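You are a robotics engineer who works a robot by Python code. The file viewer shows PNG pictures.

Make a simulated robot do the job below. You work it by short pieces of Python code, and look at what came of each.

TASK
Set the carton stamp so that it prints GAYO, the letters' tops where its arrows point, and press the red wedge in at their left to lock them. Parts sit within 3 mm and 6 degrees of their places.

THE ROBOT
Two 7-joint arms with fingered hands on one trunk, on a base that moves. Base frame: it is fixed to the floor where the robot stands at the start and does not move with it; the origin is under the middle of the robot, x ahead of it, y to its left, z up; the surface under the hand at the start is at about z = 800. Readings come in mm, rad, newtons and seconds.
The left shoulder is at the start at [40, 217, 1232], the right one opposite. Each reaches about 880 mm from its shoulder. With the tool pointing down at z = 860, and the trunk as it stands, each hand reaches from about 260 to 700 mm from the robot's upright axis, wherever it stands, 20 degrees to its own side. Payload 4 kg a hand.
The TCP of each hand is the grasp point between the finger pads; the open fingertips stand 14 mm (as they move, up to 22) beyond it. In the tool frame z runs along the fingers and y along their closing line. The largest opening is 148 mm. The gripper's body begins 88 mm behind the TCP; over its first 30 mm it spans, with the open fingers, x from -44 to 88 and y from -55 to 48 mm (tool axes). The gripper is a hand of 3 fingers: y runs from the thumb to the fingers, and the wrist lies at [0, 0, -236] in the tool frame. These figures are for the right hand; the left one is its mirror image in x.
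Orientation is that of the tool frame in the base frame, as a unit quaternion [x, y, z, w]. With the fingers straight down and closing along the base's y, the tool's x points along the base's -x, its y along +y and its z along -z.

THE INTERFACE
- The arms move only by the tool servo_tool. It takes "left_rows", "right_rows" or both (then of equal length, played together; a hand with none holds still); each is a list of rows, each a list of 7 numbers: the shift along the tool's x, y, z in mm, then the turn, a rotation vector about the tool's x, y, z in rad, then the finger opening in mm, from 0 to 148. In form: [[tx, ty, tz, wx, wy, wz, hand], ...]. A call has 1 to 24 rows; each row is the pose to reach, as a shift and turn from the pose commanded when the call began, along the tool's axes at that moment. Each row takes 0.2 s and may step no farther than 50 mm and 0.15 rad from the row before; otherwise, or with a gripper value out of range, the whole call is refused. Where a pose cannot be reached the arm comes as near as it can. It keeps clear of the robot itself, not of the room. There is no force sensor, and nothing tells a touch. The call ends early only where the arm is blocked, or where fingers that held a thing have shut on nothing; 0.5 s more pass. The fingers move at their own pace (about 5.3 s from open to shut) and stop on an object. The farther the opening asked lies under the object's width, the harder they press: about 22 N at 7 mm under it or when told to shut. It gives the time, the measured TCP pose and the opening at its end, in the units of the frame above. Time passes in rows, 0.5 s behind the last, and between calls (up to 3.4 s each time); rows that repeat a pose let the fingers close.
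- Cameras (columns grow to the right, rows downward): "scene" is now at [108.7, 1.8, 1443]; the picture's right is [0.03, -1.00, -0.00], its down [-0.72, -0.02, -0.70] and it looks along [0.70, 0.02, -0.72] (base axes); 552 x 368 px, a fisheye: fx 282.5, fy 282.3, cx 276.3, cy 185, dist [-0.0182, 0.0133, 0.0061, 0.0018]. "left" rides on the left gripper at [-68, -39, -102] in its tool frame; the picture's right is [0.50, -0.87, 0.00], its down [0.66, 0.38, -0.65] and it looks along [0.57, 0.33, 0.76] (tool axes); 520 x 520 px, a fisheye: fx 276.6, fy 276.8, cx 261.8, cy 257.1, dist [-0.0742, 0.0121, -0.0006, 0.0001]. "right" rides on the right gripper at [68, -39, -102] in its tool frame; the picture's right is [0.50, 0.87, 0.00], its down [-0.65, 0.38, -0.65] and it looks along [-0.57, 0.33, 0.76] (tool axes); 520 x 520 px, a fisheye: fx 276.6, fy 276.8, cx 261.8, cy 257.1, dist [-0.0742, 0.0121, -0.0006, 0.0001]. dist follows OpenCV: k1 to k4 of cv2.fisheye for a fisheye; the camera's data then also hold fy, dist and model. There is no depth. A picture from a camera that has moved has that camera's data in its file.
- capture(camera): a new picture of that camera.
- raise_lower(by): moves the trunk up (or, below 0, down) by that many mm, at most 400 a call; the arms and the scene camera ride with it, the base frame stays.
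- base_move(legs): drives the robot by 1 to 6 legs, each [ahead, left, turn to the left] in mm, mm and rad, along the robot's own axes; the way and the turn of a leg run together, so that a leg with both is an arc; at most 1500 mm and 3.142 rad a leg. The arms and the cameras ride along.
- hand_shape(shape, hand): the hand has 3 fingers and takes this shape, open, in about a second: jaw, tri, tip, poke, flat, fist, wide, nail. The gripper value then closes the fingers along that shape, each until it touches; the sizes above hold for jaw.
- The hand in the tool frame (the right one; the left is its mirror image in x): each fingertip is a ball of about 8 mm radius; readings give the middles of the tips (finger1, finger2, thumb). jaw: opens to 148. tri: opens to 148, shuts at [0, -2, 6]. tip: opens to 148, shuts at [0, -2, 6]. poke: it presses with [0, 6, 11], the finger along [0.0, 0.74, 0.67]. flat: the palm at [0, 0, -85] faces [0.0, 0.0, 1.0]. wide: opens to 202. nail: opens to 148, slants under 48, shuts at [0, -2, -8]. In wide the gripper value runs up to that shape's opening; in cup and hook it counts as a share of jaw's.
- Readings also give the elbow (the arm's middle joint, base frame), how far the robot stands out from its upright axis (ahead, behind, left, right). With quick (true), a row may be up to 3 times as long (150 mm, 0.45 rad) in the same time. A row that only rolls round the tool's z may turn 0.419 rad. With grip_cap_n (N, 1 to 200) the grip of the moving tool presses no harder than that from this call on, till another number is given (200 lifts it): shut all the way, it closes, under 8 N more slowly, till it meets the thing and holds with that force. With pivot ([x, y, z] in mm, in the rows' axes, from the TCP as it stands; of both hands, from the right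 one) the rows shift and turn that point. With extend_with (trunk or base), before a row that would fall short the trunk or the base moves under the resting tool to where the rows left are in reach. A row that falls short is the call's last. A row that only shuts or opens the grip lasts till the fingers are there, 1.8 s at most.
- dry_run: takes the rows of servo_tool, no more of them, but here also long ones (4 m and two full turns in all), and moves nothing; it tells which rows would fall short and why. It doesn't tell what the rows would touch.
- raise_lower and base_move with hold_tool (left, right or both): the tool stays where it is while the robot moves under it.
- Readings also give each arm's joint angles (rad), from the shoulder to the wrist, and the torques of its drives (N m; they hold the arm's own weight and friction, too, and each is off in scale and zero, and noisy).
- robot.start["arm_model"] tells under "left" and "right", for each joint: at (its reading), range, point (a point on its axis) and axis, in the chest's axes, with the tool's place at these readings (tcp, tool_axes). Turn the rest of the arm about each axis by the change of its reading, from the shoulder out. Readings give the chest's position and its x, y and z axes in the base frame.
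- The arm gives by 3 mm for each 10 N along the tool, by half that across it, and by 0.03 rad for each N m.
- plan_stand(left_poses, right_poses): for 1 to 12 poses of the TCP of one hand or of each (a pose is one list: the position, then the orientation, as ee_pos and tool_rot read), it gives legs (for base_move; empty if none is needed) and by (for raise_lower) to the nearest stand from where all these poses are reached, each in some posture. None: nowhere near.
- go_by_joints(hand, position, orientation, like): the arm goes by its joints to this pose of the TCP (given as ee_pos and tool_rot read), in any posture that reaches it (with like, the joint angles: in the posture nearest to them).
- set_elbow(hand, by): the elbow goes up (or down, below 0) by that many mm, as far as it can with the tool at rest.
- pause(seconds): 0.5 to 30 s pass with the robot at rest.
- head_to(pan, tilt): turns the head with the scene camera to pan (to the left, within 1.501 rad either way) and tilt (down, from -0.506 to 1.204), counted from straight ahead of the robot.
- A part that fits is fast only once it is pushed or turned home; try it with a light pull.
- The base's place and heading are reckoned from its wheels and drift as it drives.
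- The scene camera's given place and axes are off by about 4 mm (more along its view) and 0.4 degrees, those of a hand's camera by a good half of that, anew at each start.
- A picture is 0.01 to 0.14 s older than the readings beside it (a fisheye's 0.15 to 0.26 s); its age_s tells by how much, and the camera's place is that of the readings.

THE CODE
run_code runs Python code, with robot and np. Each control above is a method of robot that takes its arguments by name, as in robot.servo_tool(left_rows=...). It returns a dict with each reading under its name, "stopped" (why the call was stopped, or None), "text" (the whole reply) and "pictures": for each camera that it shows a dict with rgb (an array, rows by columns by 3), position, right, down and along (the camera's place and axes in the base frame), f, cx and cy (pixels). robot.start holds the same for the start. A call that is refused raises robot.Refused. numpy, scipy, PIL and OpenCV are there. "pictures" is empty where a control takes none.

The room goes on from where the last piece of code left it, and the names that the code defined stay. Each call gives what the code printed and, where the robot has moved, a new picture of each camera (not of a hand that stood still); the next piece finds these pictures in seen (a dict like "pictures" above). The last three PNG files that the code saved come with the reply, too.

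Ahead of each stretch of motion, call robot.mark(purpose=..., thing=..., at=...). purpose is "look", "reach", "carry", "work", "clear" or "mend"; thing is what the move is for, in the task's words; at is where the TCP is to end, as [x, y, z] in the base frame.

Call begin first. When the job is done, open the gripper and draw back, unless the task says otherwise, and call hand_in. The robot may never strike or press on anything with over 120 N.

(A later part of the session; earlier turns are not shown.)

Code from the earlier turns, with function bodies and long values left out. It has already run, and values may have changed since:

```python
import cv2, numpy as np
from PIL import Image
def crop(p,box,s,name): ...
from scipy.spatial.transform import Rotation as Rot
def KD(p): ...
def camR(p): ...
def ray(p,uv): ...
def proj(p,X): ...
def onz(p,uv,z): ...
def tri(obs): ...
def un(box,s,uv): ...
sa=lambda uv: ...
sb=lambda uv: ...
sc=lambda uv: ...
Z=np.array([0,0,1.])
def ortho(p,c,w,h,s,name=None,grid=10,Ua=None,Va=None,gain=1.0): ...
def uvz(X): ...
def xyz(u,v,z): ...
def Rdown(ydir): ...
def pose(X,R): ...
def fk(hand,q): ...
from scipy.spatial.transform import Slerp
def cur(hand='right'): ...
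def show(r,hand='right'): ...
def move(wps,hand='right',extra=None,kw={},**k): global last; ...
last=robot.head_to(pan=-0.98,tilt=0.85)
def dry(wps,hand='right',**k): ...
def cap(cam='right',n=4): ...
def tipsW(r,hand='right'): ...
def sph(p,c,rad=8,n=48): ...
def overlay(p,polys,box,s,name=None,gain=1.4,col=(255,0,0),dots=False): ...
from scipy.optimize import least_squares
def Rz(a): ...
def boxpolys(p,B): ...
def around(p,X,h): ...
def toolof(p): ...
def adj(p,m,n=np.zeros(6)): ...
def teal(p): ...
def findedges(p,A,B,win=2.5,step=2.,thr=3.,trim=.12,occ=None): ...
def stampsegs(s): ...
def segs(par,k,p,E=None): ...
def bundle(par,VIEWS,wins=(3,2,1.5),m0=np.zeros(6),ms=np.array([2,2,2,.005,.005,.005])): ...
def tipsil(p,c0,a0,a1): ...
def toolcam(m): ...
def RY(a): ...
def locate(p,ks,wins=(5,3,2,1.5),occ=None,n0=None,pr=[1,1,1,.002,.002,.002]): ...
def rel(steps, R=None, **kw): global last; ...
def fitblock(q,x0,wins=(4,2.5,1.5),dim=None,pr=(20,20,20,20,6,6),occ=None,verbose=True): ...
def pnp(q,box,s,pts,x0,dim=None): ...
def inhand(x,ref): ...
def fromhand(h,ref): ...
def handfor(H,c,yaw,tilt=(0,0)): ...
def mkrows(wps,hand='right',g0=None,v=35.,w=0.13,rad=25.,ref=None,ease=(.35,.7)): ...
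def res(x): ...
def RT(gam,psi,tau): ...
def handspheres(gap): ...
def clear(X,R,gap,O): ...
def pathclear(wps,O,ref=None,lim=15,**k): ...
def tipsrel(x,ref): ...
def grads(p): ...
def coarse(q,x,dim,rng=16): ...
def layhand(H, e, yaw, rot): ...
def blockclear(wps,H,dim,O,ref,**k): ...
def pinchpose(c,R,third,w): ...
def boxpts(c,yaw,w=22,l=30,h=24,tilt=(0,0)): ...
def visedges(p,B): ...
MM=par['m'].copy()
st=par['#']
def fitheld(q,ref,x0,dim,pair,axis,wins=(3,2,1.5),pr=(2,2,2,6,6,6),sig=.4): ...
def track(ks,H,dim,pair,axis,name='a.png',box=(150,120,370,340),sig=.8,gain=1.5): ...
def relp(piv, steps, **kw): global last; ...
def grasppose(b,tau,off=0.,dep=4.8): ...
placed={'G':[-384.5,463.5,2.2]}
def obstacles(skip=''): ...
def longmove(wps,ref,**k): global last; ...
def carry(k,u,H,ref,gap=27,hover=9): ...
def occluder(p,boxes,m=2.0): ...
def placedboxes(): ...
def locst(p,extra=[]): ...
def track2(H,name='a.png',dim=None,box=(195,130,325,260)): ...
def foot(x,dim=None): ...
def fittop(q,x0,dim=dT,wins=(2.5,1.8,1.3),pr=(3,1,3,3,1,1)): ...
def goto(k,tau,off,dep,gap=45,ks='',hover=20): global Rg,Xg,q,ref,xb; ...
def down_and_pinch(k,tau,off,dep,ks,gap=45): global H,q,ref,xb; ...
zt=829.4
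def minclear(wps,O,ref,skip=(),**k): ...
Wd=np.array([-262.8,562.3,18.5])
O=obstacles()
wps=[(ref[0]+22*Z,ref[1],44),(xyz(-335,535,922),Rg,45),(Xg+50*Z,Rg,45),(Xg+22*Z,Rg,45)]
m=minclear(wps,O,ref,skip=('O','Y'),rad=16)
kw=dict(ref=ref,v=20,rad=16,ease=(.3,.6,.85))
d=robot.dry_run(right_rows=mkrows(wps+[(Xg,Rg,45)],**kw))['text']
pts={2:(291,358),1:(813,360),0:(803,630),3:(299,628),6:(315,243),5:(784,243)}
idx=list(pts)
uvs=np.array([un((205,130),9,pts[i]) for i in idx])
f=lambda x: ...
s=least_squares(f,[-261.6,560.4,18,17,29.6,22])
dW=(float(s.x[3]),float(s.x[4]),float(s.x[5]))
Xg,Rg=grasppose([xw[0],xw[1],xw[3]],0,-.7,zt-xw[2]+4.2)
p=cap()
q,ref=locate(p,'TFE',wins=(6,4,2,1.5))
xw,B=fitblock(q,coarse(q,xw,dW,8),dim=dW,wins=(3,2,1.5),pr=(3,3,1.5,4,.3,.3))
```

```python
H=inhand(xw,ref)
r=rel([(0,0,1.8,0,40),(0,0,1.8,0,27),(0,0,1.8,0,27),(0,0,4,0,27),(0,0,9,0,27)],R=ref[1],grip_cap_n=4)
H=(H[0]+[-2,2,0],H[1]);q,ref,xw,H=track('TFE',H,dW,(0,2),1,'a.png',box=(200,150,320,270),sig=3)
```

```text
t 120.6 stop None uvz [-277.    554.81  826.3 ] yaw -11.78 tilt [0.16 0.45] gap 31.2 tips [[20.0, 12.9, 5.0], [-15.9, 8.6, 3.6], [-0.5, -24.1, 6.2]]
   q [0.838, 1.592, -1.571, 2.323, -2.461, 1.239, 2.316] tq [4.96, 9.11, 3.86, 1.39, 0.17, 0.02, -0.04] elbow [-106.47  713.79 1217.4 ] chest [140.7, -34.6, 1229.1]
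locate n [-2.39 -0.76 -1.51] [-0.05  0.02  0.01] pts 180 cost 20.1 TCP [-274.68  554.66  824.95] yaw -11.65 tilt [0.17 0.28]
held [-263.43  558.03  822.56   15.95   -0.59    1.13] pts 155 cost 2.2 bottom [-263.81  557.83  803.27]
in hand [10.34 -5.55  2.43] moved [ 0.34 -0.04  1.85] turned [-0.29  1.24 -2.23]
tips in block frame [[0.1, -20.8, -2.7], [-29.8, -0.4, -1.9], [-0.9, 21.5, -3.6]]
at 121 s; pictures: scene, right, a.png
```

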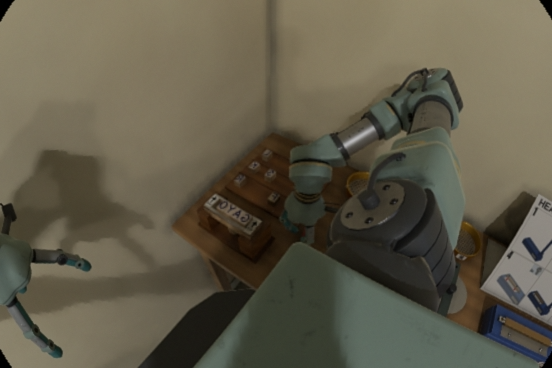

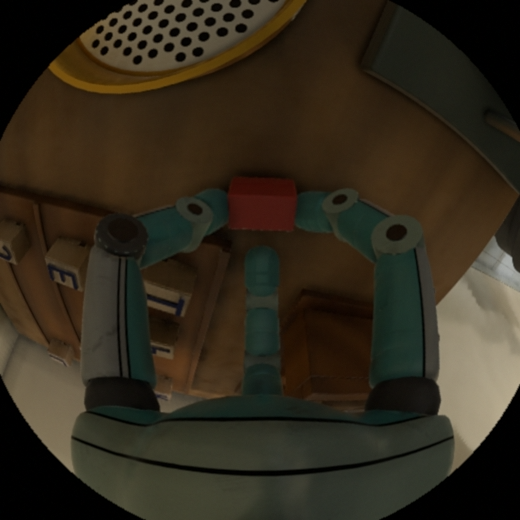

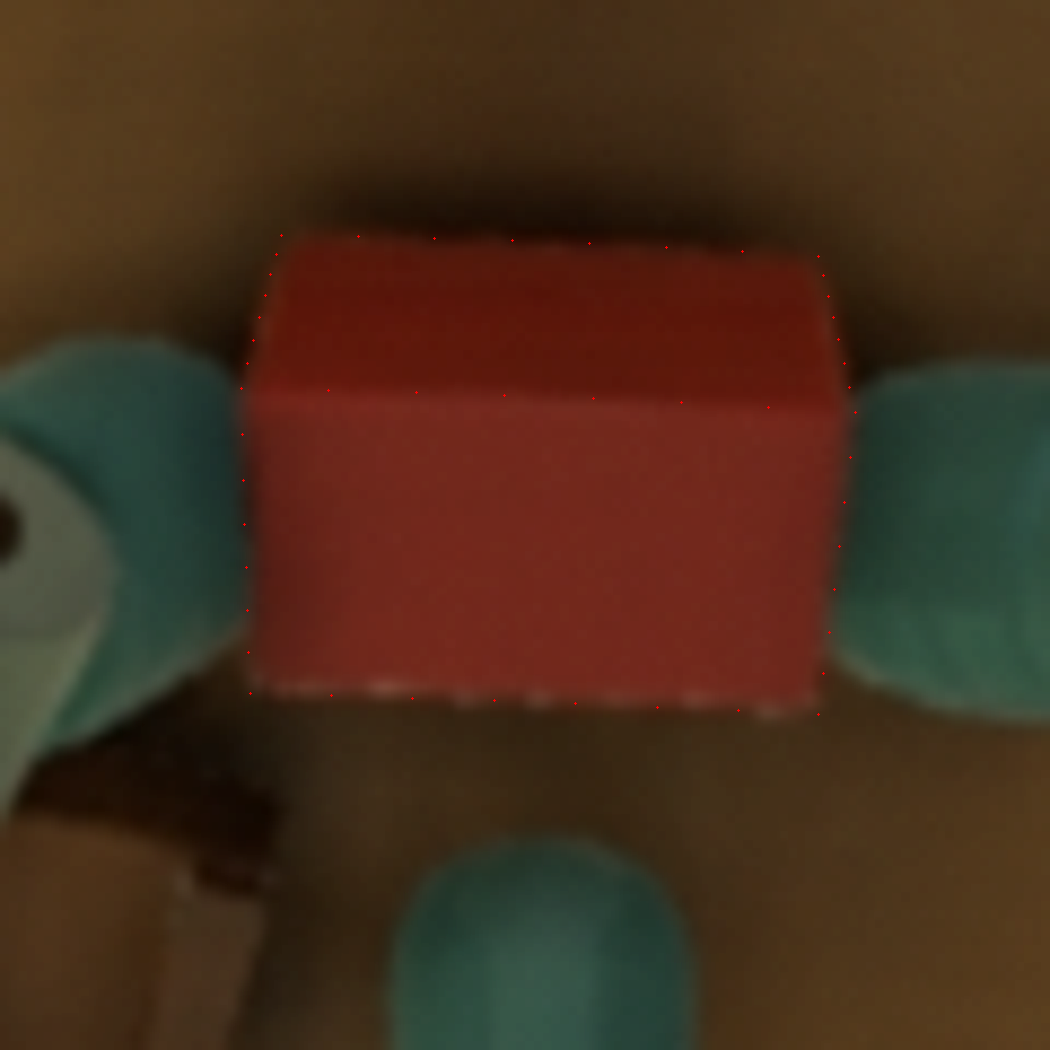

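```python
O=obstacles();Xt,Rt=handfor(H,[-474,st[1],st[2]+dW[2]+17],0);Rm=Slerp([0,1],Rot.from_matrix([ref[1],Rt]))
wps=[(xyz(-285,556,875),ref[1],27),(xyz(-350,545,920),Rm(.4).as_matrix(),27),(xyz(-470,490,938),Rt,27),(Xt+7*Z,Rt,27),(Xt,Rt,27)]
m=minclear(wps,O,ref,rad=22);print(m);blockclear(wps,H,dW,O,ref,rad=22);assert m[0]>6
kw=dict(ref=ref,v=19,rad=22,ease=(.25,.5,.8));rows=mkrows(wps,**kw);d=robot.dry_run(right_rows=rows)['text'];print(len(rows),d[:200]);assert d.startswith('every')
robot.mark(purpose='carry',thing='red wedge',at=(Xt-22*Z).tolist())
r=move(wps,**kw);print('aim',uvz(Xt))
q,ref,xw,H1=track2(H,dim=dW);q,ref,xw,H1=track2(H1,dim=dW)
ortho(q,xyz(-440,st[1],st[2]+12),150,64,7,'b.png',10,gain=1.7);print(uvz(q['position']))
```

```text
(10.1, 'board', 'f2_2')
load {'table': 6.8, 'stamp': 17.0, 'A': 16.2, 'Y': 14.2, 'O': 4.3}
19 every row is in reach
right fingertips at the last pose, as now bent (base frame): [[638.0, 131.0, 922.0], [672.0, 144.0, 922.0], [673.0, 107.0, 921.0]]
t 125.2 stop None uvz [-487.42  464.04  926.4 ] yaw -27.65 tilt [1.36 0.34] gap 31.8 tips [[20.6, 12.8, 5.9], [-15.9, 8.6, 3.6], [-0.5, -24.1, 6.2]]
   q [1.267, 1.059, -1.379, 1.936, -2.342, 1.913, 2.3] tq [12.3, 2.96, 5.27, 0.62, 0.16, -0.04, -0.03] elbow [-284.85  655.96 1175.  ] chest [141.3, -33.7, 1229.6]
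aim [-485.79  463.28  924.97]
locate n [-1.44  0.77 -1.78] [-0.04  0.12  0.  ] pts 392 cost 49.3 TCP [-488.21  463.09  924.9 ] yaw -27.65 tilt [1.49 0.25]
locate n [-1.44  0.77 -1.78] [-0.04  0.12  0.  ] pts 392 cost 49.3 TCP [-488.21  463.09  924.9 ] yaw -27.65 tilt [1.49 0.25]
locate n [-1.38  0.98 -1.68] [-0.06  0.11  0.  ] pts 228 cost 10.6 TCP [-488.4   463.05  925.  ] yaw -27.65 tilt [1.49 0.27]
HELD [-476.98  462.92  921.12    2.24    0.68    0.17] pts 155 cost 3.1 foot rel slot [-477.04   -0.28   15.28]
moved [-0.24  0.44  1.74] turned [0.89 0.16 2.29]
tips in block frame [[0.2, -20.8, -1.6], [-29.4, 1.1, -0.3], [0.3, 21.7, -2.2]]
locate n [-1.41  0.8  -1.78] [-0.04  0.12  0.  ] pts 392 cost 49.0 TCP [-488.26  463.1   924.91] yaw -27.65 tilt [1.48 0.25]
locate n [-1.41  0.8  -1.78] [-0.04  0.12  0.  ] pts 392 cost 49.0 TCP [-488.26  463.1   924.91] yaw -27.65 tilt [1.48 0.25]
locate n [-1.37  0.98 -1.67] [-0.06  0.11  0.  ] pts 228 cost 10.5 TCP [-488.41  463.06  925.  ] yaw -27.65 tilt [1.49 0.27]
HELD [-477.04  462.88  921.01    2.05    0.93    0.16] pts 159 cost 2.4 foot rel slot [-477.1    -0.23   15.17]
moved [-0.03  0.07  0.12] turned [ 0.26 -0.03 -0.19]
tips in block frame [[0.4, -20.7, -1.3], [-29.3, 1.0, -0.2], [0.3, 21.8, -2.2]]
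[-414.68  465.27 1027.46]
at 125 s; pictures: scene, right, a.png, b.png
```

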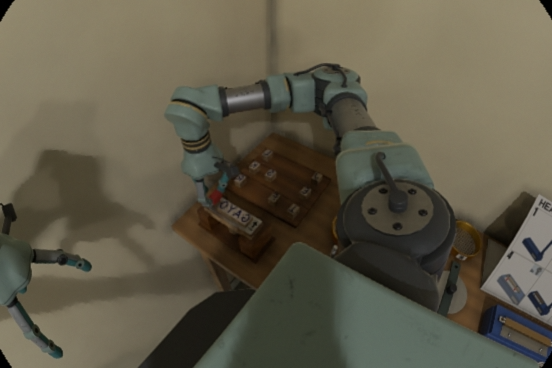

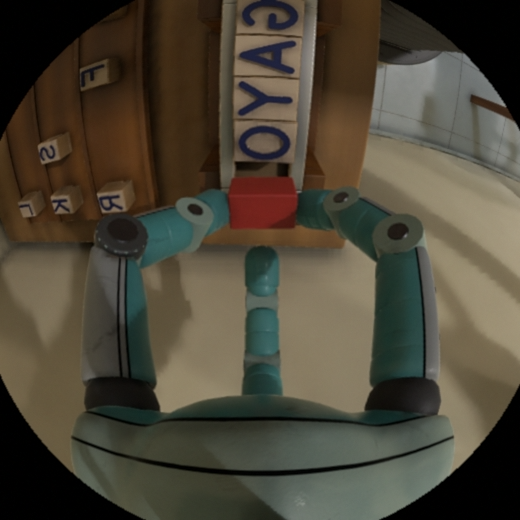

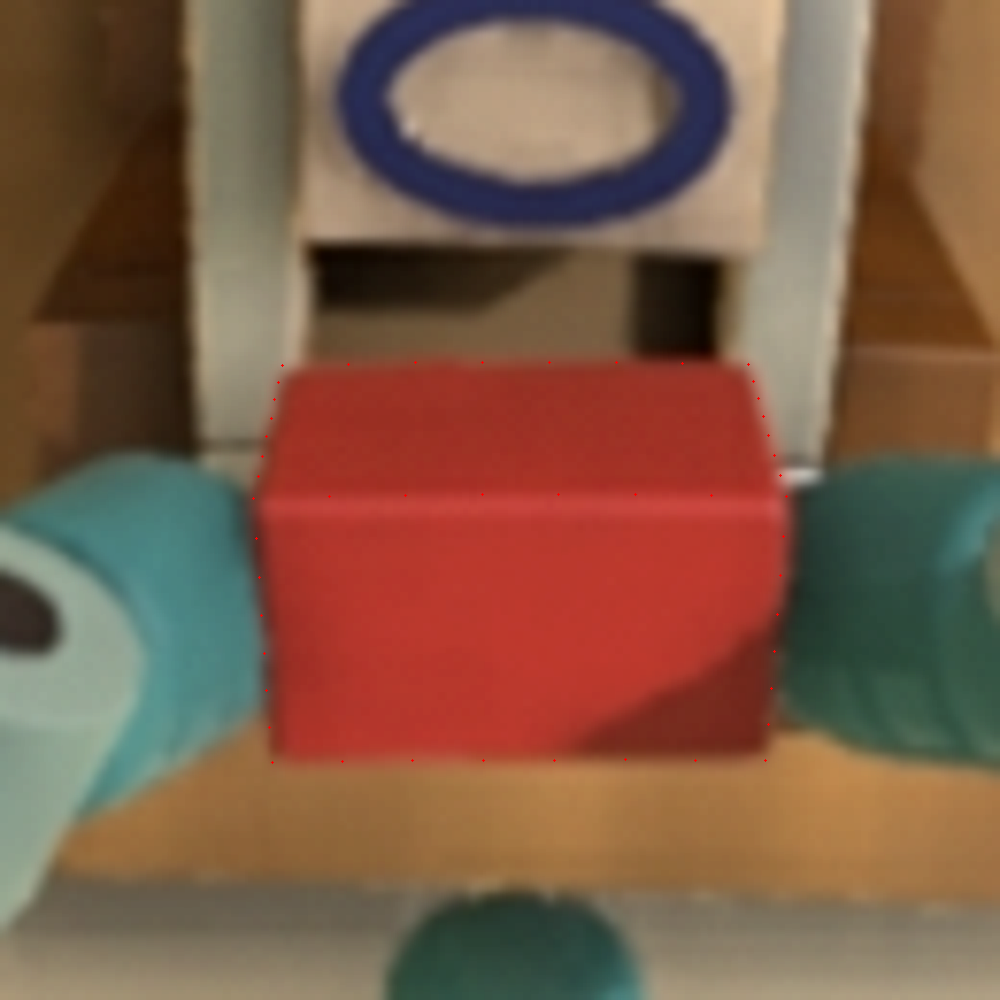

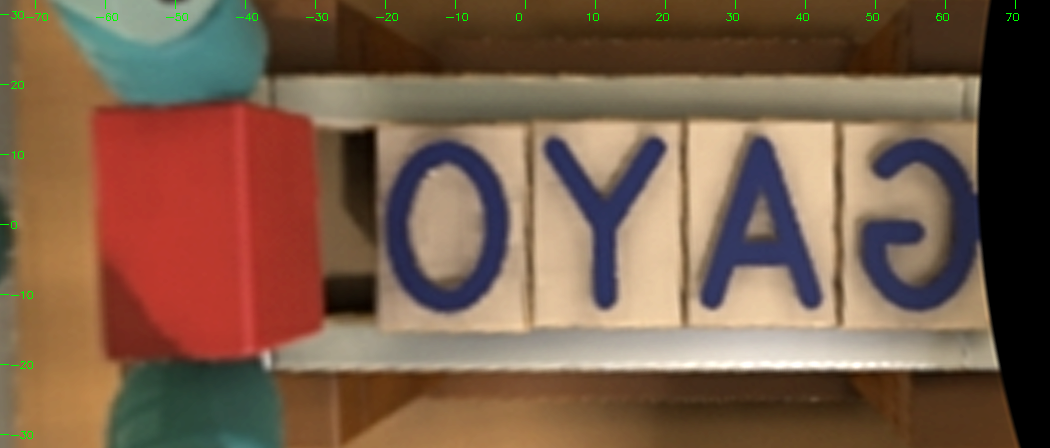

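```python
H=(H1[0]*.75+H[0]*.25,H1[1]);Xt,Rt=handfor(H,[-471.9,st[1],st[2]+dW[2]+12.5],0)
r=move([(Xt,Rt,27)],ref=ref,v=2.5,w=.04,rad=1);print('aim',uvz(Xt))
q,ref,xw,H1=track2(H,dim=dW)
ortho(q,xyz(-465,st[1],st[2]+12),80,50,12,'b.png',5,gain=1.7);print(uvz(q['position']))
```

```text
t 126.5 stop None uvz [-484.41  464.46  923.6 ] yaw -29.78 tilt [ 1.65 -0.57] gap 31.8 tips [[20.6, 12.8, 5.9], [-15.9, 8.6, 3.6], [-0.5, -24.1, 6.2]]
   q [1.246, 1.072, -1.361, 1.943, -2.33, 1.901, 2.335] tq [11.9, 2.56, 5.33, 0.33, 0.04, 0.16, 0.14] elbow [-281.28  655.43 1169.8 ] chest [141.4, -33.8, 1229.6]
aim [-483.37  463.99  921.84]
locate n [-0.16 -1.05 -1.89] [-0.1   0.09  0.19] pts 400 cost 56.2 TCP [-482.29  464.68  922.51] yaw -29.58 tilt [ 1.64 -0.59]
locate n [-0.16 -1.05 -1.89] [-0.1   0.09  0.19] pts 400 cost 56.2 TCP [-482.29  464.68  922.51] yaw -29.58 tilt [ 1.64 -0.59]
locate n [ 0.31 -0.22 -1.86] [-0.09  0.04  0.2 ] pts 224 cost 12.6 TCP [-483.3   464.62  922.58] yaw -29.57 tilt [ 1.61 -0.57]
HELD [-471.67  463.9   919.09   -0.25    1.14   -0.59] pts 155 cost 2.3 foot rel slot [-471.47    0.86   13.25]
moved [0.23 0.08 0.  ] turned [ 1.   -0.6  -0.37]
tips in block frame [[0.2, -20.7, -1.5], [-29.6, 0.9, -0.3], [-0.1, 21.8, -3.0]]
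[-409.74  465.77 1025.18]
at 127 s; pictures: scene, right, a.png, b.png
```

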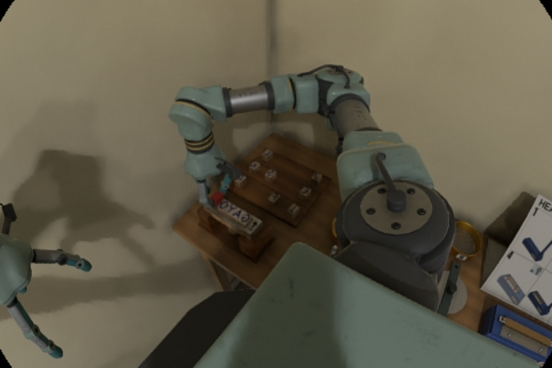

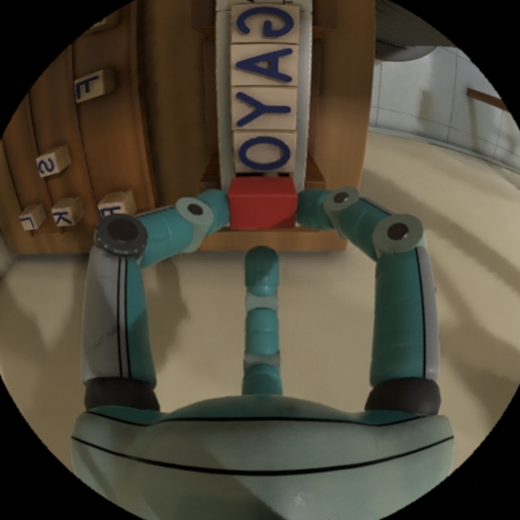

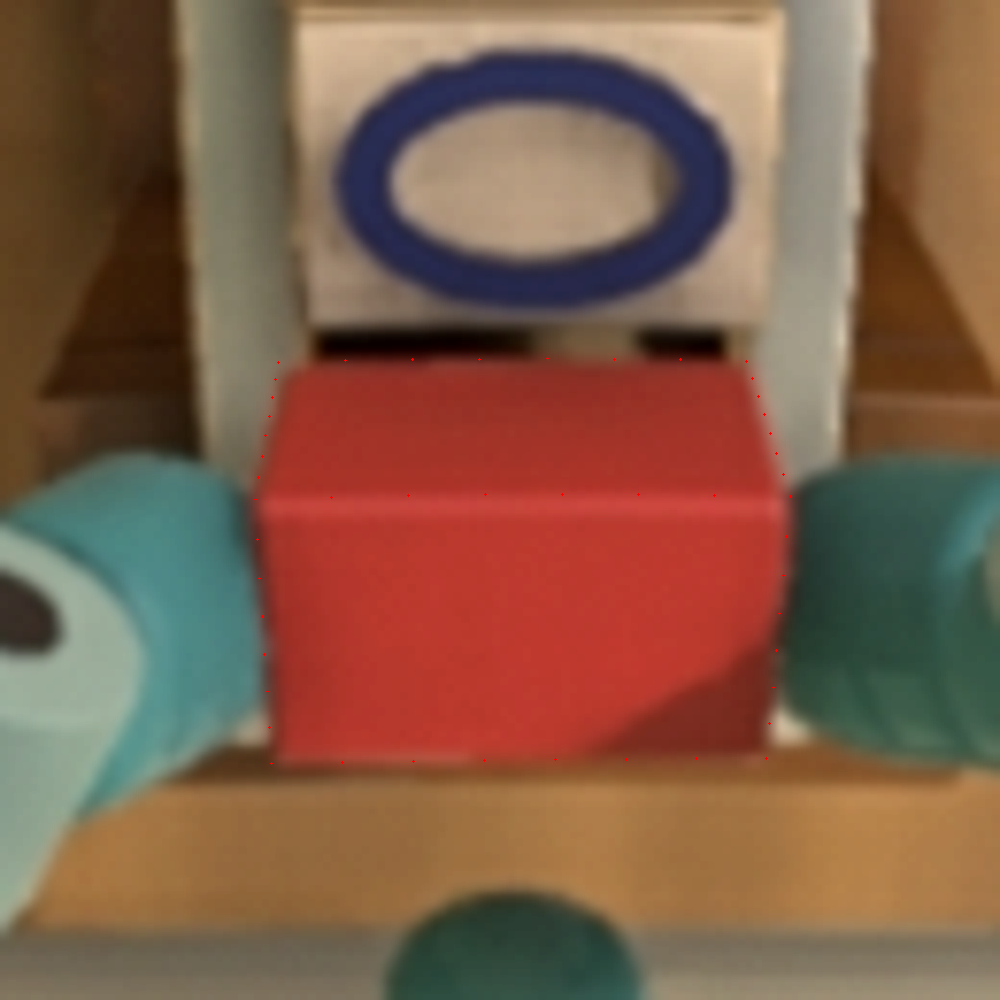

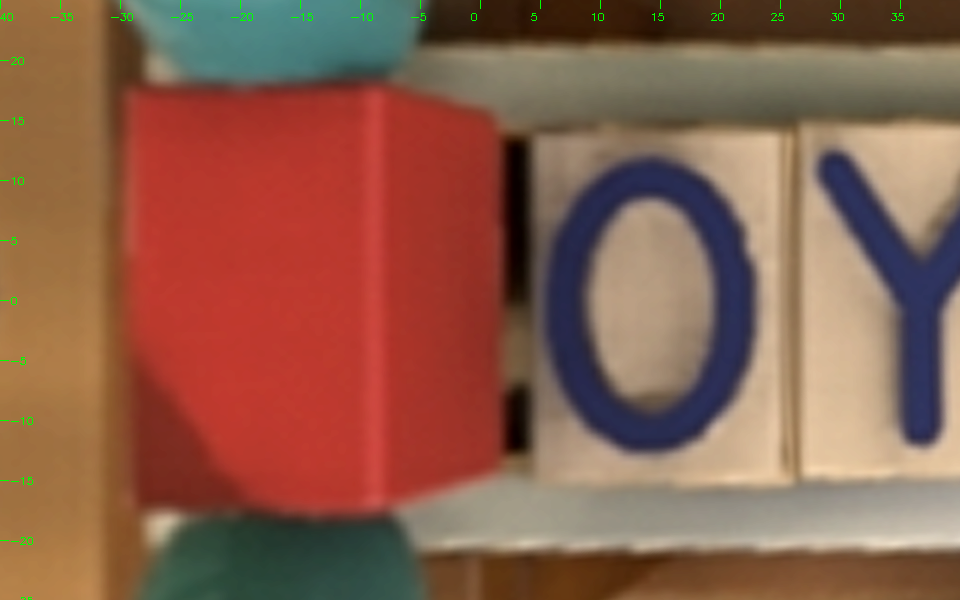

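```python
H=H1
r=relp(foot(xw,dW),[(0,-.3,-1.5,-.3,0,0,27),(.1,-.6,-5,-.7,0,.2,27),(.2,-.85,-8.5,-.9,0,.2,27),(.2,-.85,-11,-.9,0,.2,27)])
q,ref,xw,H1=track2(H,dim=dW);print(foot(fromhand(H,ref),dW)-[0,st[1],st[2]])
ortho(q,xyz(-465,st[1],st[2]+12),80,50,12,'b.png',5,gain=1.7);print(uvz(q['position']))
```

```text
t 127.8 stop None uvz [-483.31  464.99  912.7 ] yaw -29.77 tilt [ 1.52 -1.22] gap 31.8 tips [[20.6, 12.8, 5.9], [-15.9, 8.6, 3.6], [-0.5, -24.1, 6.2]]
   q [1.213, 1.073, -1.354, 1.934, -2.325, 1.862, 2.342] tq [11.85, 2.5, 5.56, 0.47, 0.11, -0.13, 0.05] elbow [-277.54  655.51 1166.6 ] chest [141.4, -33.7, 1229.6]
locate n [-0.42  1.31 -1.09] [-0.06  0.07  0.06] pts 413 cost 53.2 TCP [-483.46  463.59  911.78] yaw -29.73 tilt [ 1.68 -1.28]
locate n [-0.42  1.31 -1.09] [-0.06  0.07  0.06] pts 413 cost 53.2 TCP [-483.46  463.59  911.78] yaw -29.73 tilt [ 1.68 -1.28]
locate n [-0.44  1.26 -0.99] [-0.06  0.08  0.07] pts 263 cost 13.2 TCP [-483.4   463.58  911.87] yaw -29.72 tilt [ 1.69 -1.28]
HELD [-471.79  462.67  908.44   -1.54    2.94   -0.06] pts 108 cost 1.5 foot rel slot [-471.77    0.23    2.62]
moved [ 0.04  0.11 -0.04] turned [ 2.49  0.65 -1.14]
tips in block frame [[0.6, -20.6, -0.6], [-29.6, 0.4, -0.7], [-0.5, 21.8, -4.0]]
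[-471.55   -0.5     2.56]
[-409.98  465.78 1014.54]
at 128 s; pictures: scene, right, a.png, b.png
```

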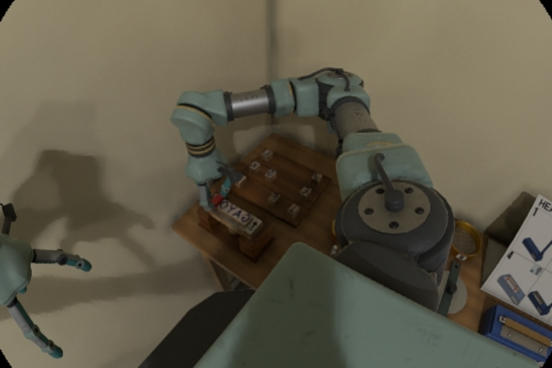

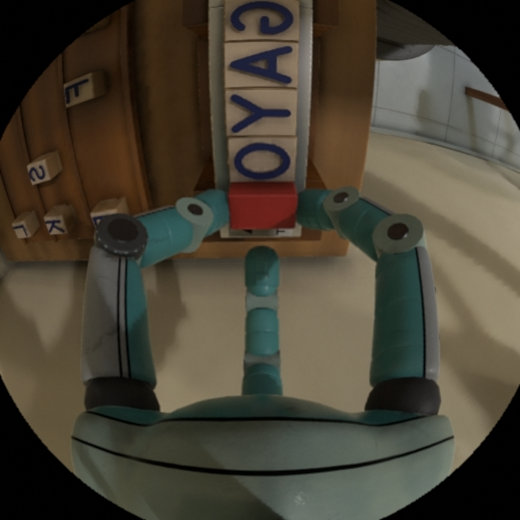

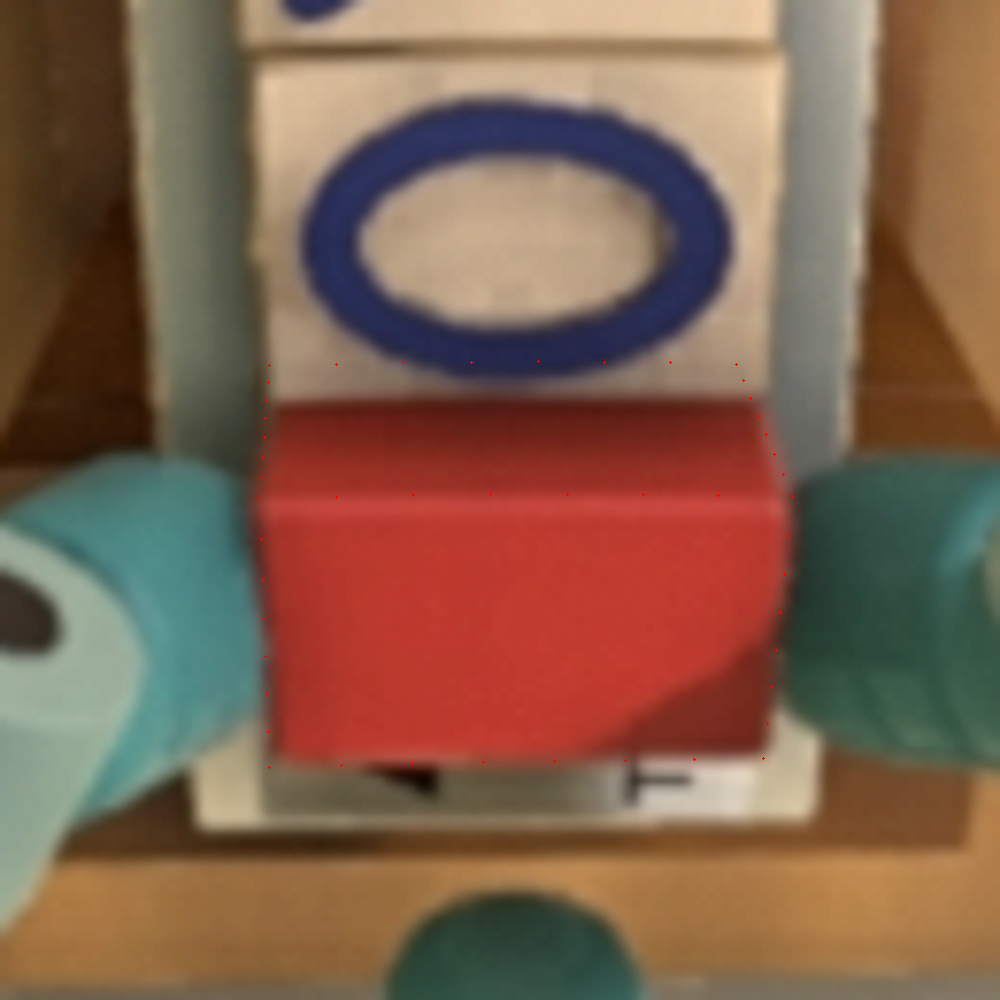

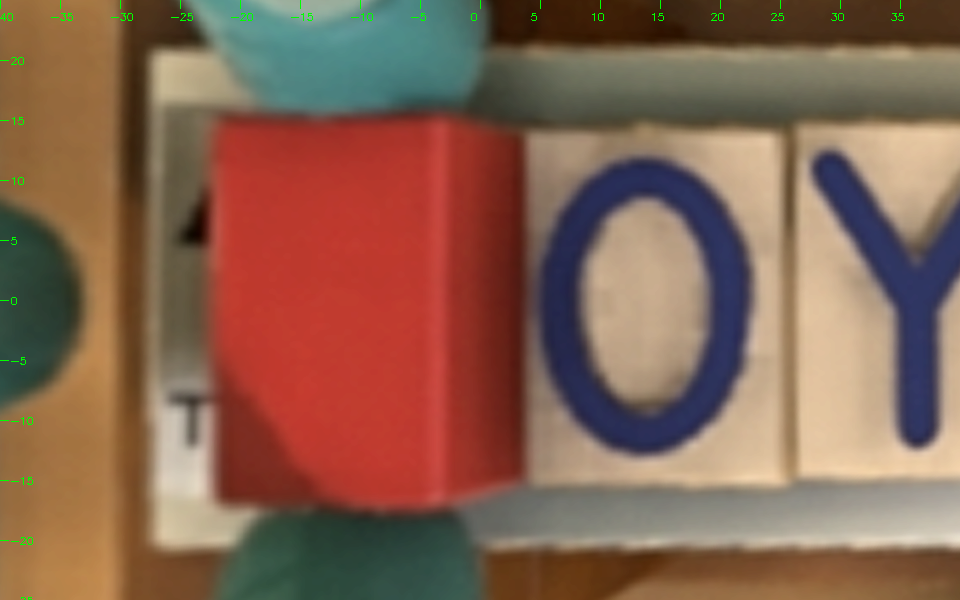

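```python
xw=fromhand(H,ref)
r=relp(foot(xw,dW),[(0,.5,-.8,0,0,.2,27),(.1,.55,-2.6,0,0,.3,27),(.1,.55,-4.8,0,0,.3,27),(.1,.55,-7,0,0,.3,27)])
q,ref,xw,H1=track2(H,dim=dW);print(foot(fromhand(H,ref),dW)-[0,st[1],st[2]])
```

```text
t 128.9 stop None uvz [-483.45  465.01  905.4 ] yaw -29.27 tilt [ 1.45 -1.3 ] gap 31.8 tips [[20.6, 12.8, 5.9], [-15.9, 8.6, 3.6], [-0.5, -24.1, 6.2]]
   q [1.197, 1.072, -1.356, 1.927, -2.328, 1.847, 2.337] tq [11.73, 2.8, 5.04, 0.61, 0.04, -0.04, 0.1] elbow [-278.89  651.73 1162.5 ] chest [141.4, -33.8, 1229.6]
locate n [-1.48  1.3  -0.31] [-0.05  0.14  0.03] pts 347 cost 28.8 TCP [-482.78  464.35  905.35] yaw -29.23 tilt [ 1.63 -1.42]
locate n [-1.48  1.3  -0.31] [-0.05  0.14  0.03] pts 347 cost 28.8 TCP [-482.78  464.35  905.35] yaw -29.23 tilt [ 1.63 -1.42]
locate n [-1.46  1.32 -0.3 ] [-0.06  0.15  0.05] pts 250 cost 15.2 TCP [-482.78  464.32  905.35] yaw -29.21 tilt [ 1.64 -1.42]
HELD [-471.1   463.53  902.32   -0.68    1.68    0.26] pts 92 cost 0.7 foot rel slot [-471.19    0.67   -3.52]
moved [ 0.1   0.05 -0.45] turned [ 1.39  0.88 -0.78]
tips in block frame [[0.5, -20.6, -1.4], [-29.7, 0.6, -1.3], [-0.4, 21.8, -4.0]]
[-470.94    0.28   -3.98]
at 129 s; pictures: scene, right, a.png
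```

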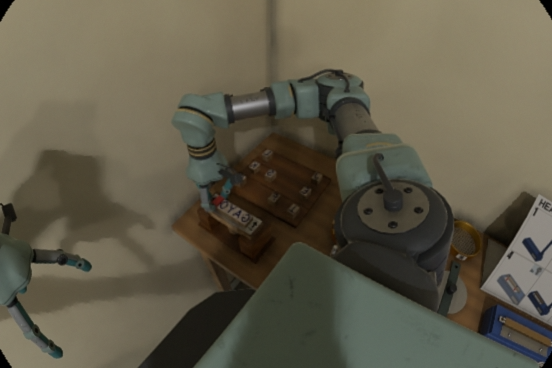

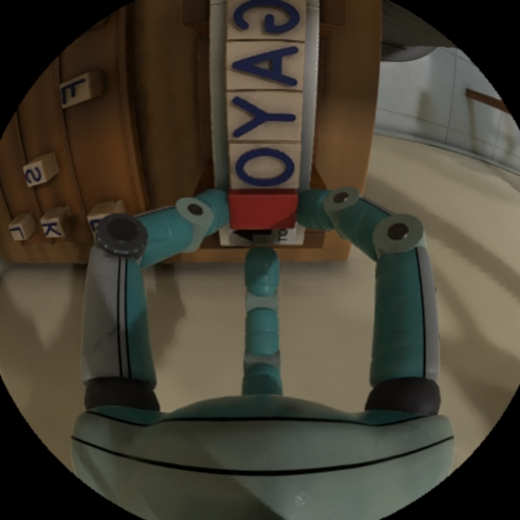

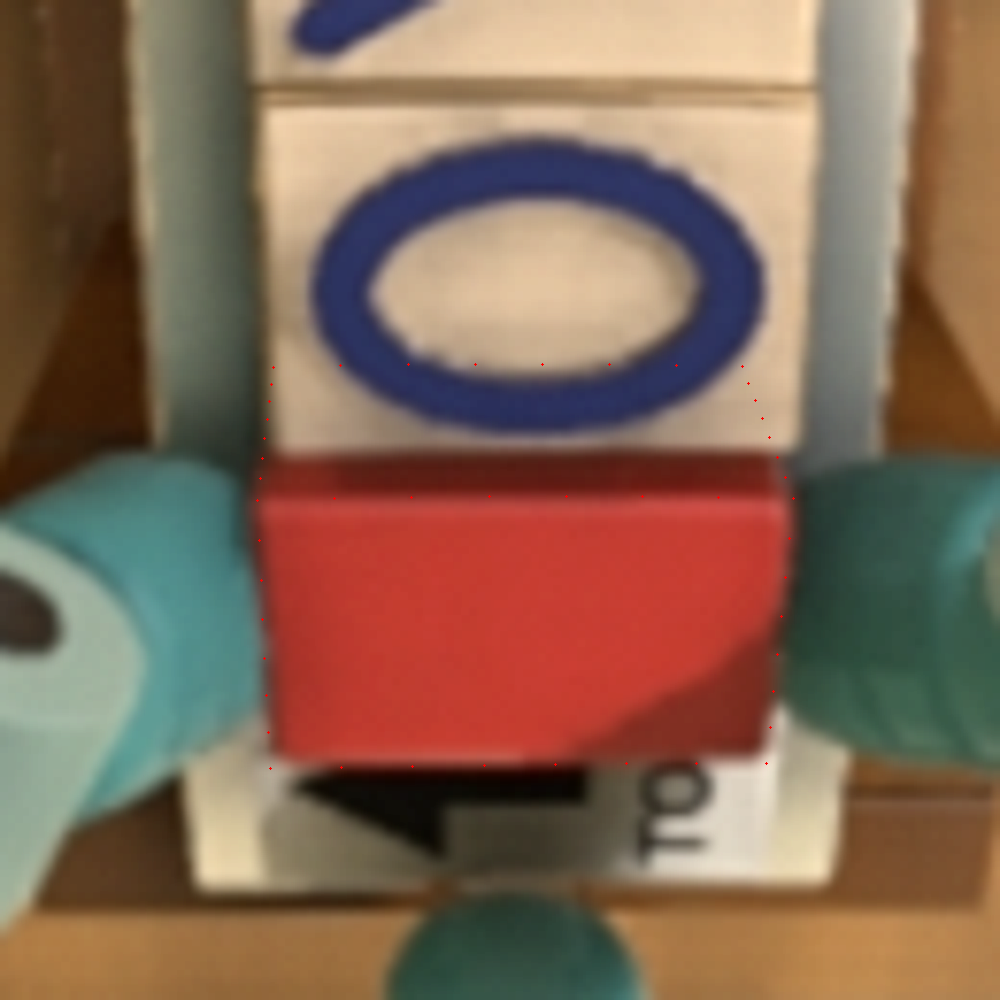

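```python
r=rel([(-.7,-.2,-.5,0,27),(-.7,-.2,-.5,0,44),(-.7,-.2,2.5,0,44),(-.7,-.2,8,0,44),(-.7,-.2,14,0,44)],R=ref[1])
p=cap();q,ref=locst(p,[boxpts([-471.7,463.5,900],0,18,30,13)]);qW3=q
ortho(q,xyz(-465,st[1],st[2]+12),80,50,12,'b.png',5,gain=1.7);print(uvz(q['position']))
overlay(q,[],(195,130,325,260),7.69,'a.png',gain=1.7)
```

```text
t 131.3 stop None uvz [-482.43  465.13  919.4 ] yaw -29.16 tilt [ 1.45 -1.3 ] gap 42.9 tips [[26.0, 15.2, 6.2], [-25.9, 15.3, 6.2], [-0.3, -30.5, 6.3]]
   q [1.227, 1.077, -1.351, 1.936, -2.32, 1.88, 2.323] tq [12.68, 3.35, 5.36, 0.65, 0.21, 0.09, 0.01] elbow [-279.8   656.97 1172.8 ] chest [141.3, -33.8, 1229.6]
locate n [-1.58  0.79 -2.41] [-0.02  0.13  0.03] pts 415 cost 57.0 TCP [-484.04  464.17  917.74] yaw -29.17 tilt [ 1.8  -1.47]
locate n [-1.61  0.94 -2.5 ] [-0.04  0.12  0.06] pts 263 cost 15.1 TCP [-484.12  464.07  917.62] yaw -29.14 tilt [ 1.81 -1.44]
[-410.93  467.31 1020.43]
at 131 s; pictures: scene, right, b.png, a.png
```

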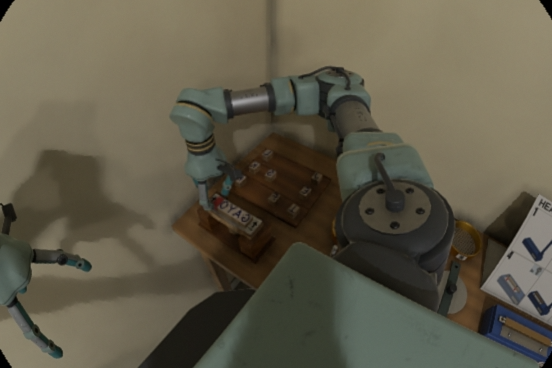

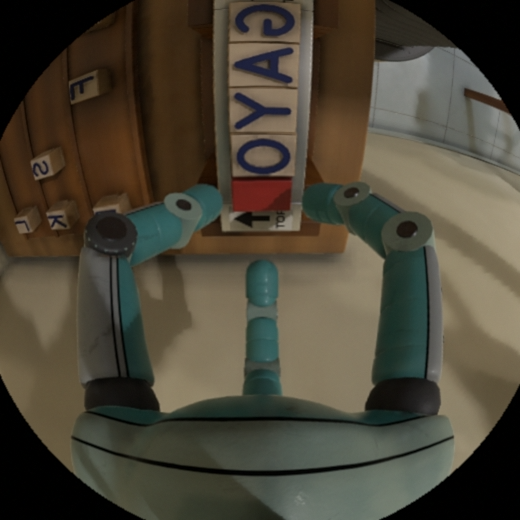

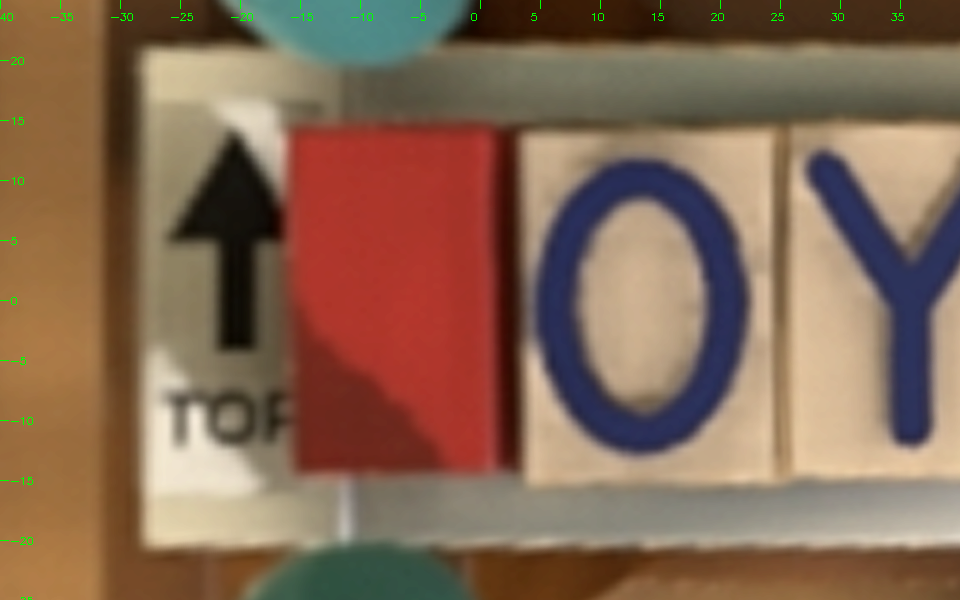

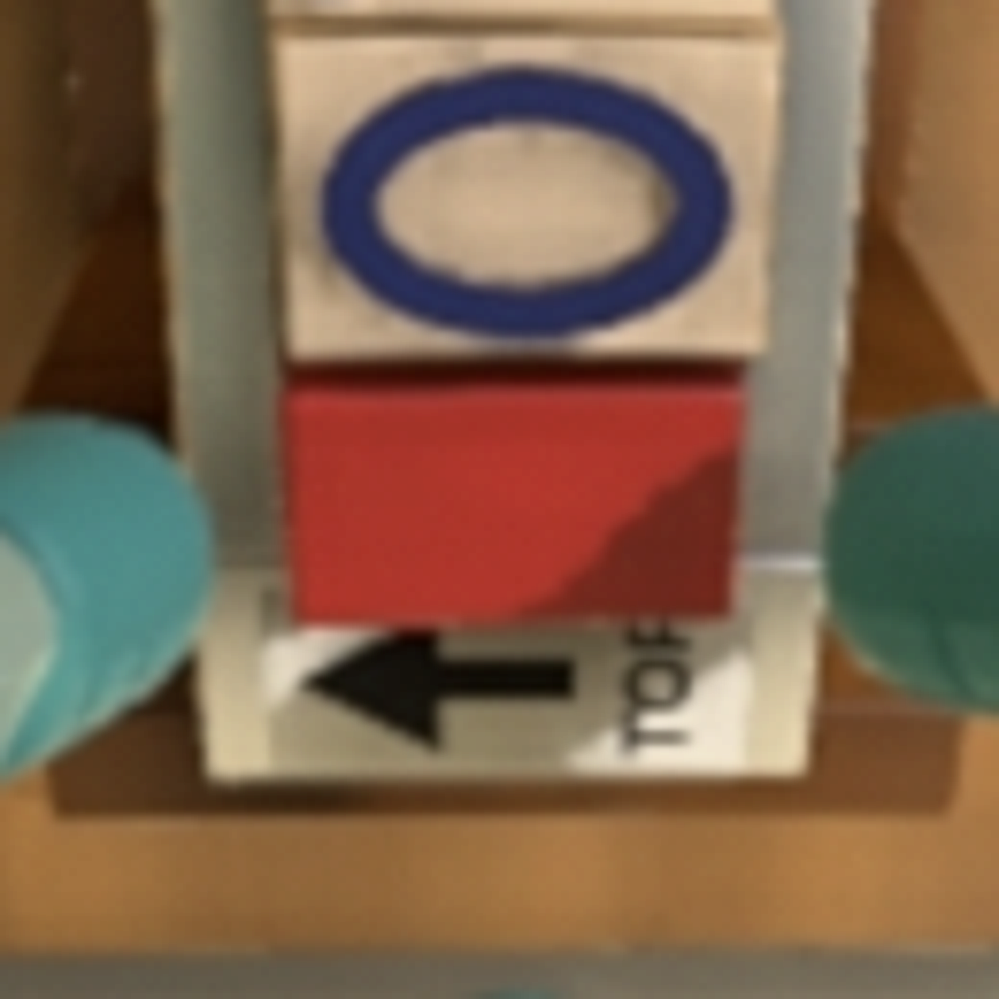

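```python
robot.mark(purpose='work',thing='red wedge',at=xyz(-478,463.5,908).tolist())
r=rel([(0,0,1,0,30),(0,0,1,0,0),(2.5,-.3,1,-.4,0),(5.8,-.6,0,-.8,0),(5.8,-.6,-2,-.8,0)],R=ref[1],grip_cap_n=10)
p=cap();q,ref=locst(p,[boxpts([-472,463.5,897],0,18,30,11)])
ortho(q,xyz(-465,st[1],st[2]+12),80,50,12,'b.png',5,gain=1.7);print(uvz(q['position']))
print(uvz(ref[0]+np.array(last['right_fingertips'])@ref[1].T));tq0=np.array(last['right_joint torques'])
```

```text
t 133.8 stop None uvz [-476.94  465.35  917.2 ] yaw -29.88 tilt [ 1.6 -1.3] gap 0.0 tips [[6.0, 3.7, 7.0], [-5.8, 3.9, 6.6], [0.1, -6.2, 5.8]]
   q [1.215, 1.086, -1.347, 1.958, -2.321, 1.874, 2.347] tq [11.76, 2.59, 4.96, 0.87, 0.04, -0.03, 0.06] elbow [-274.55  661.32 1169.9 ] chest [141.4, -33.8, 1229.6]
locate n [-0.38  2.73 -0.73] [-0.01  0.1   0.09] pts 420 cost 54.2 TCP [-479.8   463.66  916.92] yaw -29.72 tilt [ 1.63 -1.44]
locate n [-1.58  1.12 -0.67] [-0.06  0.11  0.1 ] pts 238 cost 9.2 TCP [-477.7   463.63  916.91] yaw -29.71 tilt [ 1.68 -1.43]
[-404.26  466.1  1019.57]
[[-474.12  457.27  910.17]
 [-484.47  462.95  910.13]
 [-474.37  468.82  911.08]]
at 134 s; pictures: scene, right, b.png
```

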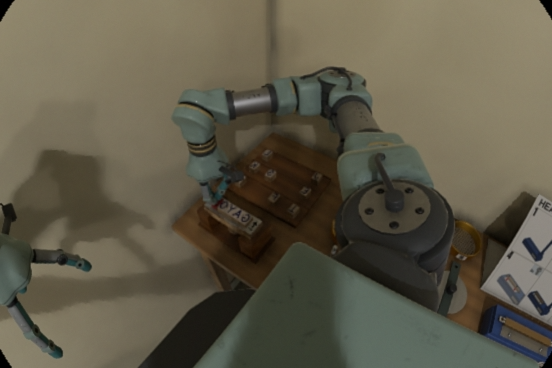

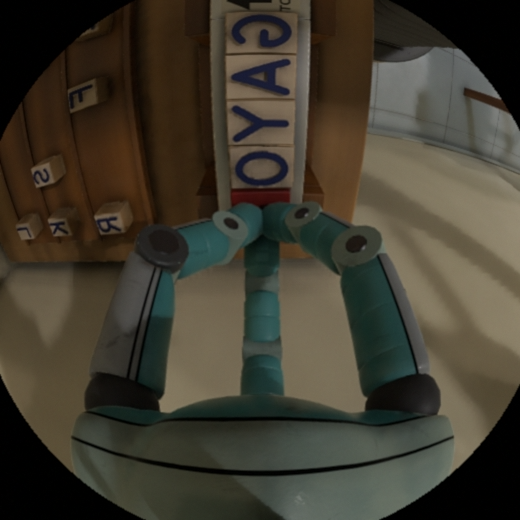

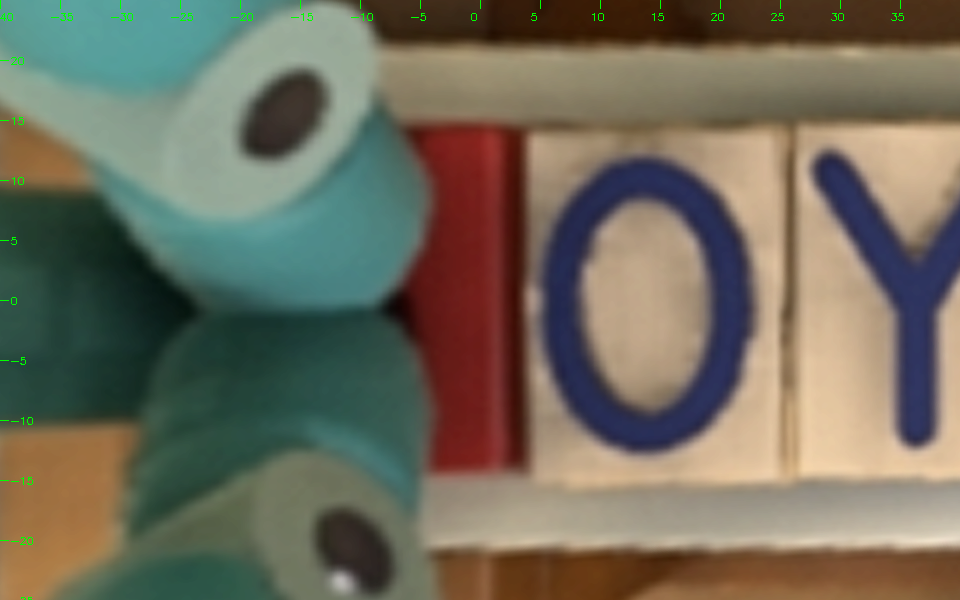

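```python
def force(tq0):
    qj=np.array(last['right_joint angles']);J=np.array([(fk('right',qj+1e-4*np.eye(7)[i])[0]-fk('right',qj)[0])/1e-4 for i in range(7)])/1000
    F=np.linalg.lstsq(J,np.array(last['right_joint torques'])-tq0,rcond=None)[0];return uvz(np.array(last['chest axes']).T@F)
z0=ref[0][2]
r=rel([(0,0,-2,0,0),(.3,0,-4,0,0),(.5,0,-6.5,0,0),(.7,0,-9,0,0),(.8,0,-11.5,0,0),(.8,0,-14,0,0)],R=ref[1])
p=cap();q,ref=locst(p,[boxpts([-472,463.5,897],0,18,30,11)])
ortho(q,xyz(-465,st[1],st[2]+12),80,50,12,'b.png',5,gain=1.7);print(uvz(q['position']))
print(uvz(ref[0]+np.array(last['right_fingertips'])@ref[1].T));print('force',force(tq0),'give',ref[0][2]-(z0-14))
```

```text
t 135.3 stop None uvz [-477.28  464.62  914.5 ] yaw -29.88 tilt [ 1.36 -1.23] gap 0.0 tips [[5.9, 3.2, 6.2], [-7.2, 3.1, 5.8], [-0.2, -6.2, 6.1]]
   q [1.204, 1.082, -1.346, 1.946, -2.327, 1.866, 2.347] tq [3.71, -0.42, -0.21, -0.81, -0.41, -1.1, -0.02] elbow [-277.16  657.75 1169.1 ] chest [138.9, -36.3, 1229.7]
locate n [ 0.17  3.22 -1.48] [0.02 0.05 0.01] pts 426 cost 54.8 TCP [-479.35  463.5   913.74] yaw -29.91 tilt [ 1.41 -1.23]
locate n [-1.6   0.71 -1.37] [-0.05  0.1   0.02] pts 238 cost 8.7 TCP [-476.12  463.5   913.73] yaw -29.90 tilt [ 1.5  -1.23]
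[-402.37  465.35 1016.17]
[[-472.44  457.65  907.75]
 [-483.76  464.27  907.71]
 [-473.04  468.84  907.6 ]]
force [ -5.2   -2.98 -24.33] give 10.822220821419478
at 135 s; pictures: scene, b.png
```

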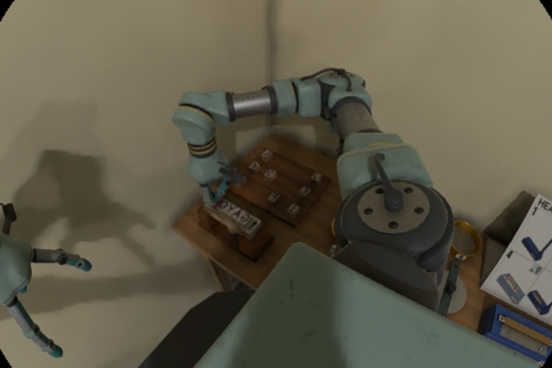

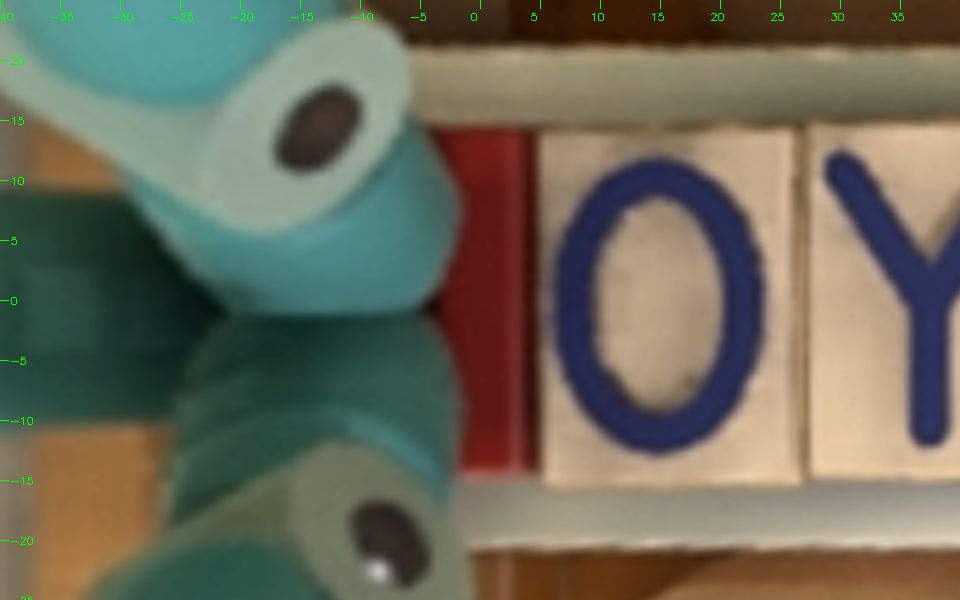

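```python
r=rel([(0,0,4,0,0),(0,0,10,0,0),(-.5,0,15,0,0),(-4,0,16,0,20),(-7.5,0,16,0,44),(-7.5,0,16,0,44)],R=ref[1])
p=cap();q,ref=locst(p,[boxpts([-472,463.5,897],0,18,30,11)]);qW4=q
Image.fromarray(np.vstack([ortho(a,xyz(-465,st[1],st[2]+12),80,44,12,None,5,gain=1.7) for a in (qW3,q)])).save('b.png');print(uvz(q['position']))
print(uvz(ref[0]+np.array(last['right_fingertips'])@ref[1].T))
```

```text
t 136.9 stop None uvz [-485.24  466.32  920.9 ] yaw -29.88 tilt [ 1.69 -1.38] gap 44.9 tips [[25.3, 15.7, 5.2], [-25.6, 14.0, 6.3], [-0.7, -30.0, 6.2]]
   q [1.223, 1.073, -1.344, 1.93, -2.321, 1.885, 2.328] tq [12.36, 3.15, 5.4, 0.63, 0.09, 0.02, 0.07] elbow [-278.77  654.15 1169.4 ] chest [141.0, -34.6, 1229.2]
locate n [-0.94  0.5  -1.66] [-0.06  0.12 -0.03] pts 419 cost 57.2 TCP [-484.87  464.28  918.3 ] yaw -29.77 tilt [ 1.7 -1.5]
locate n [-0.98  0.62 -1.72] [-0.08  0.1  -0.01] pts 264 cost 13.6 TCP [-484.93  464.19  918.22] yaw -29.74 tilt [ 1.71 -1.47]
[-411.55  466.69 1020.91]
[[-470.61  437.88  914.12]
 [-513.9   464.56  911.04]
 [-470.46  490.42  911.77]]
at 137 s; pictures: scene, right, b.png
```

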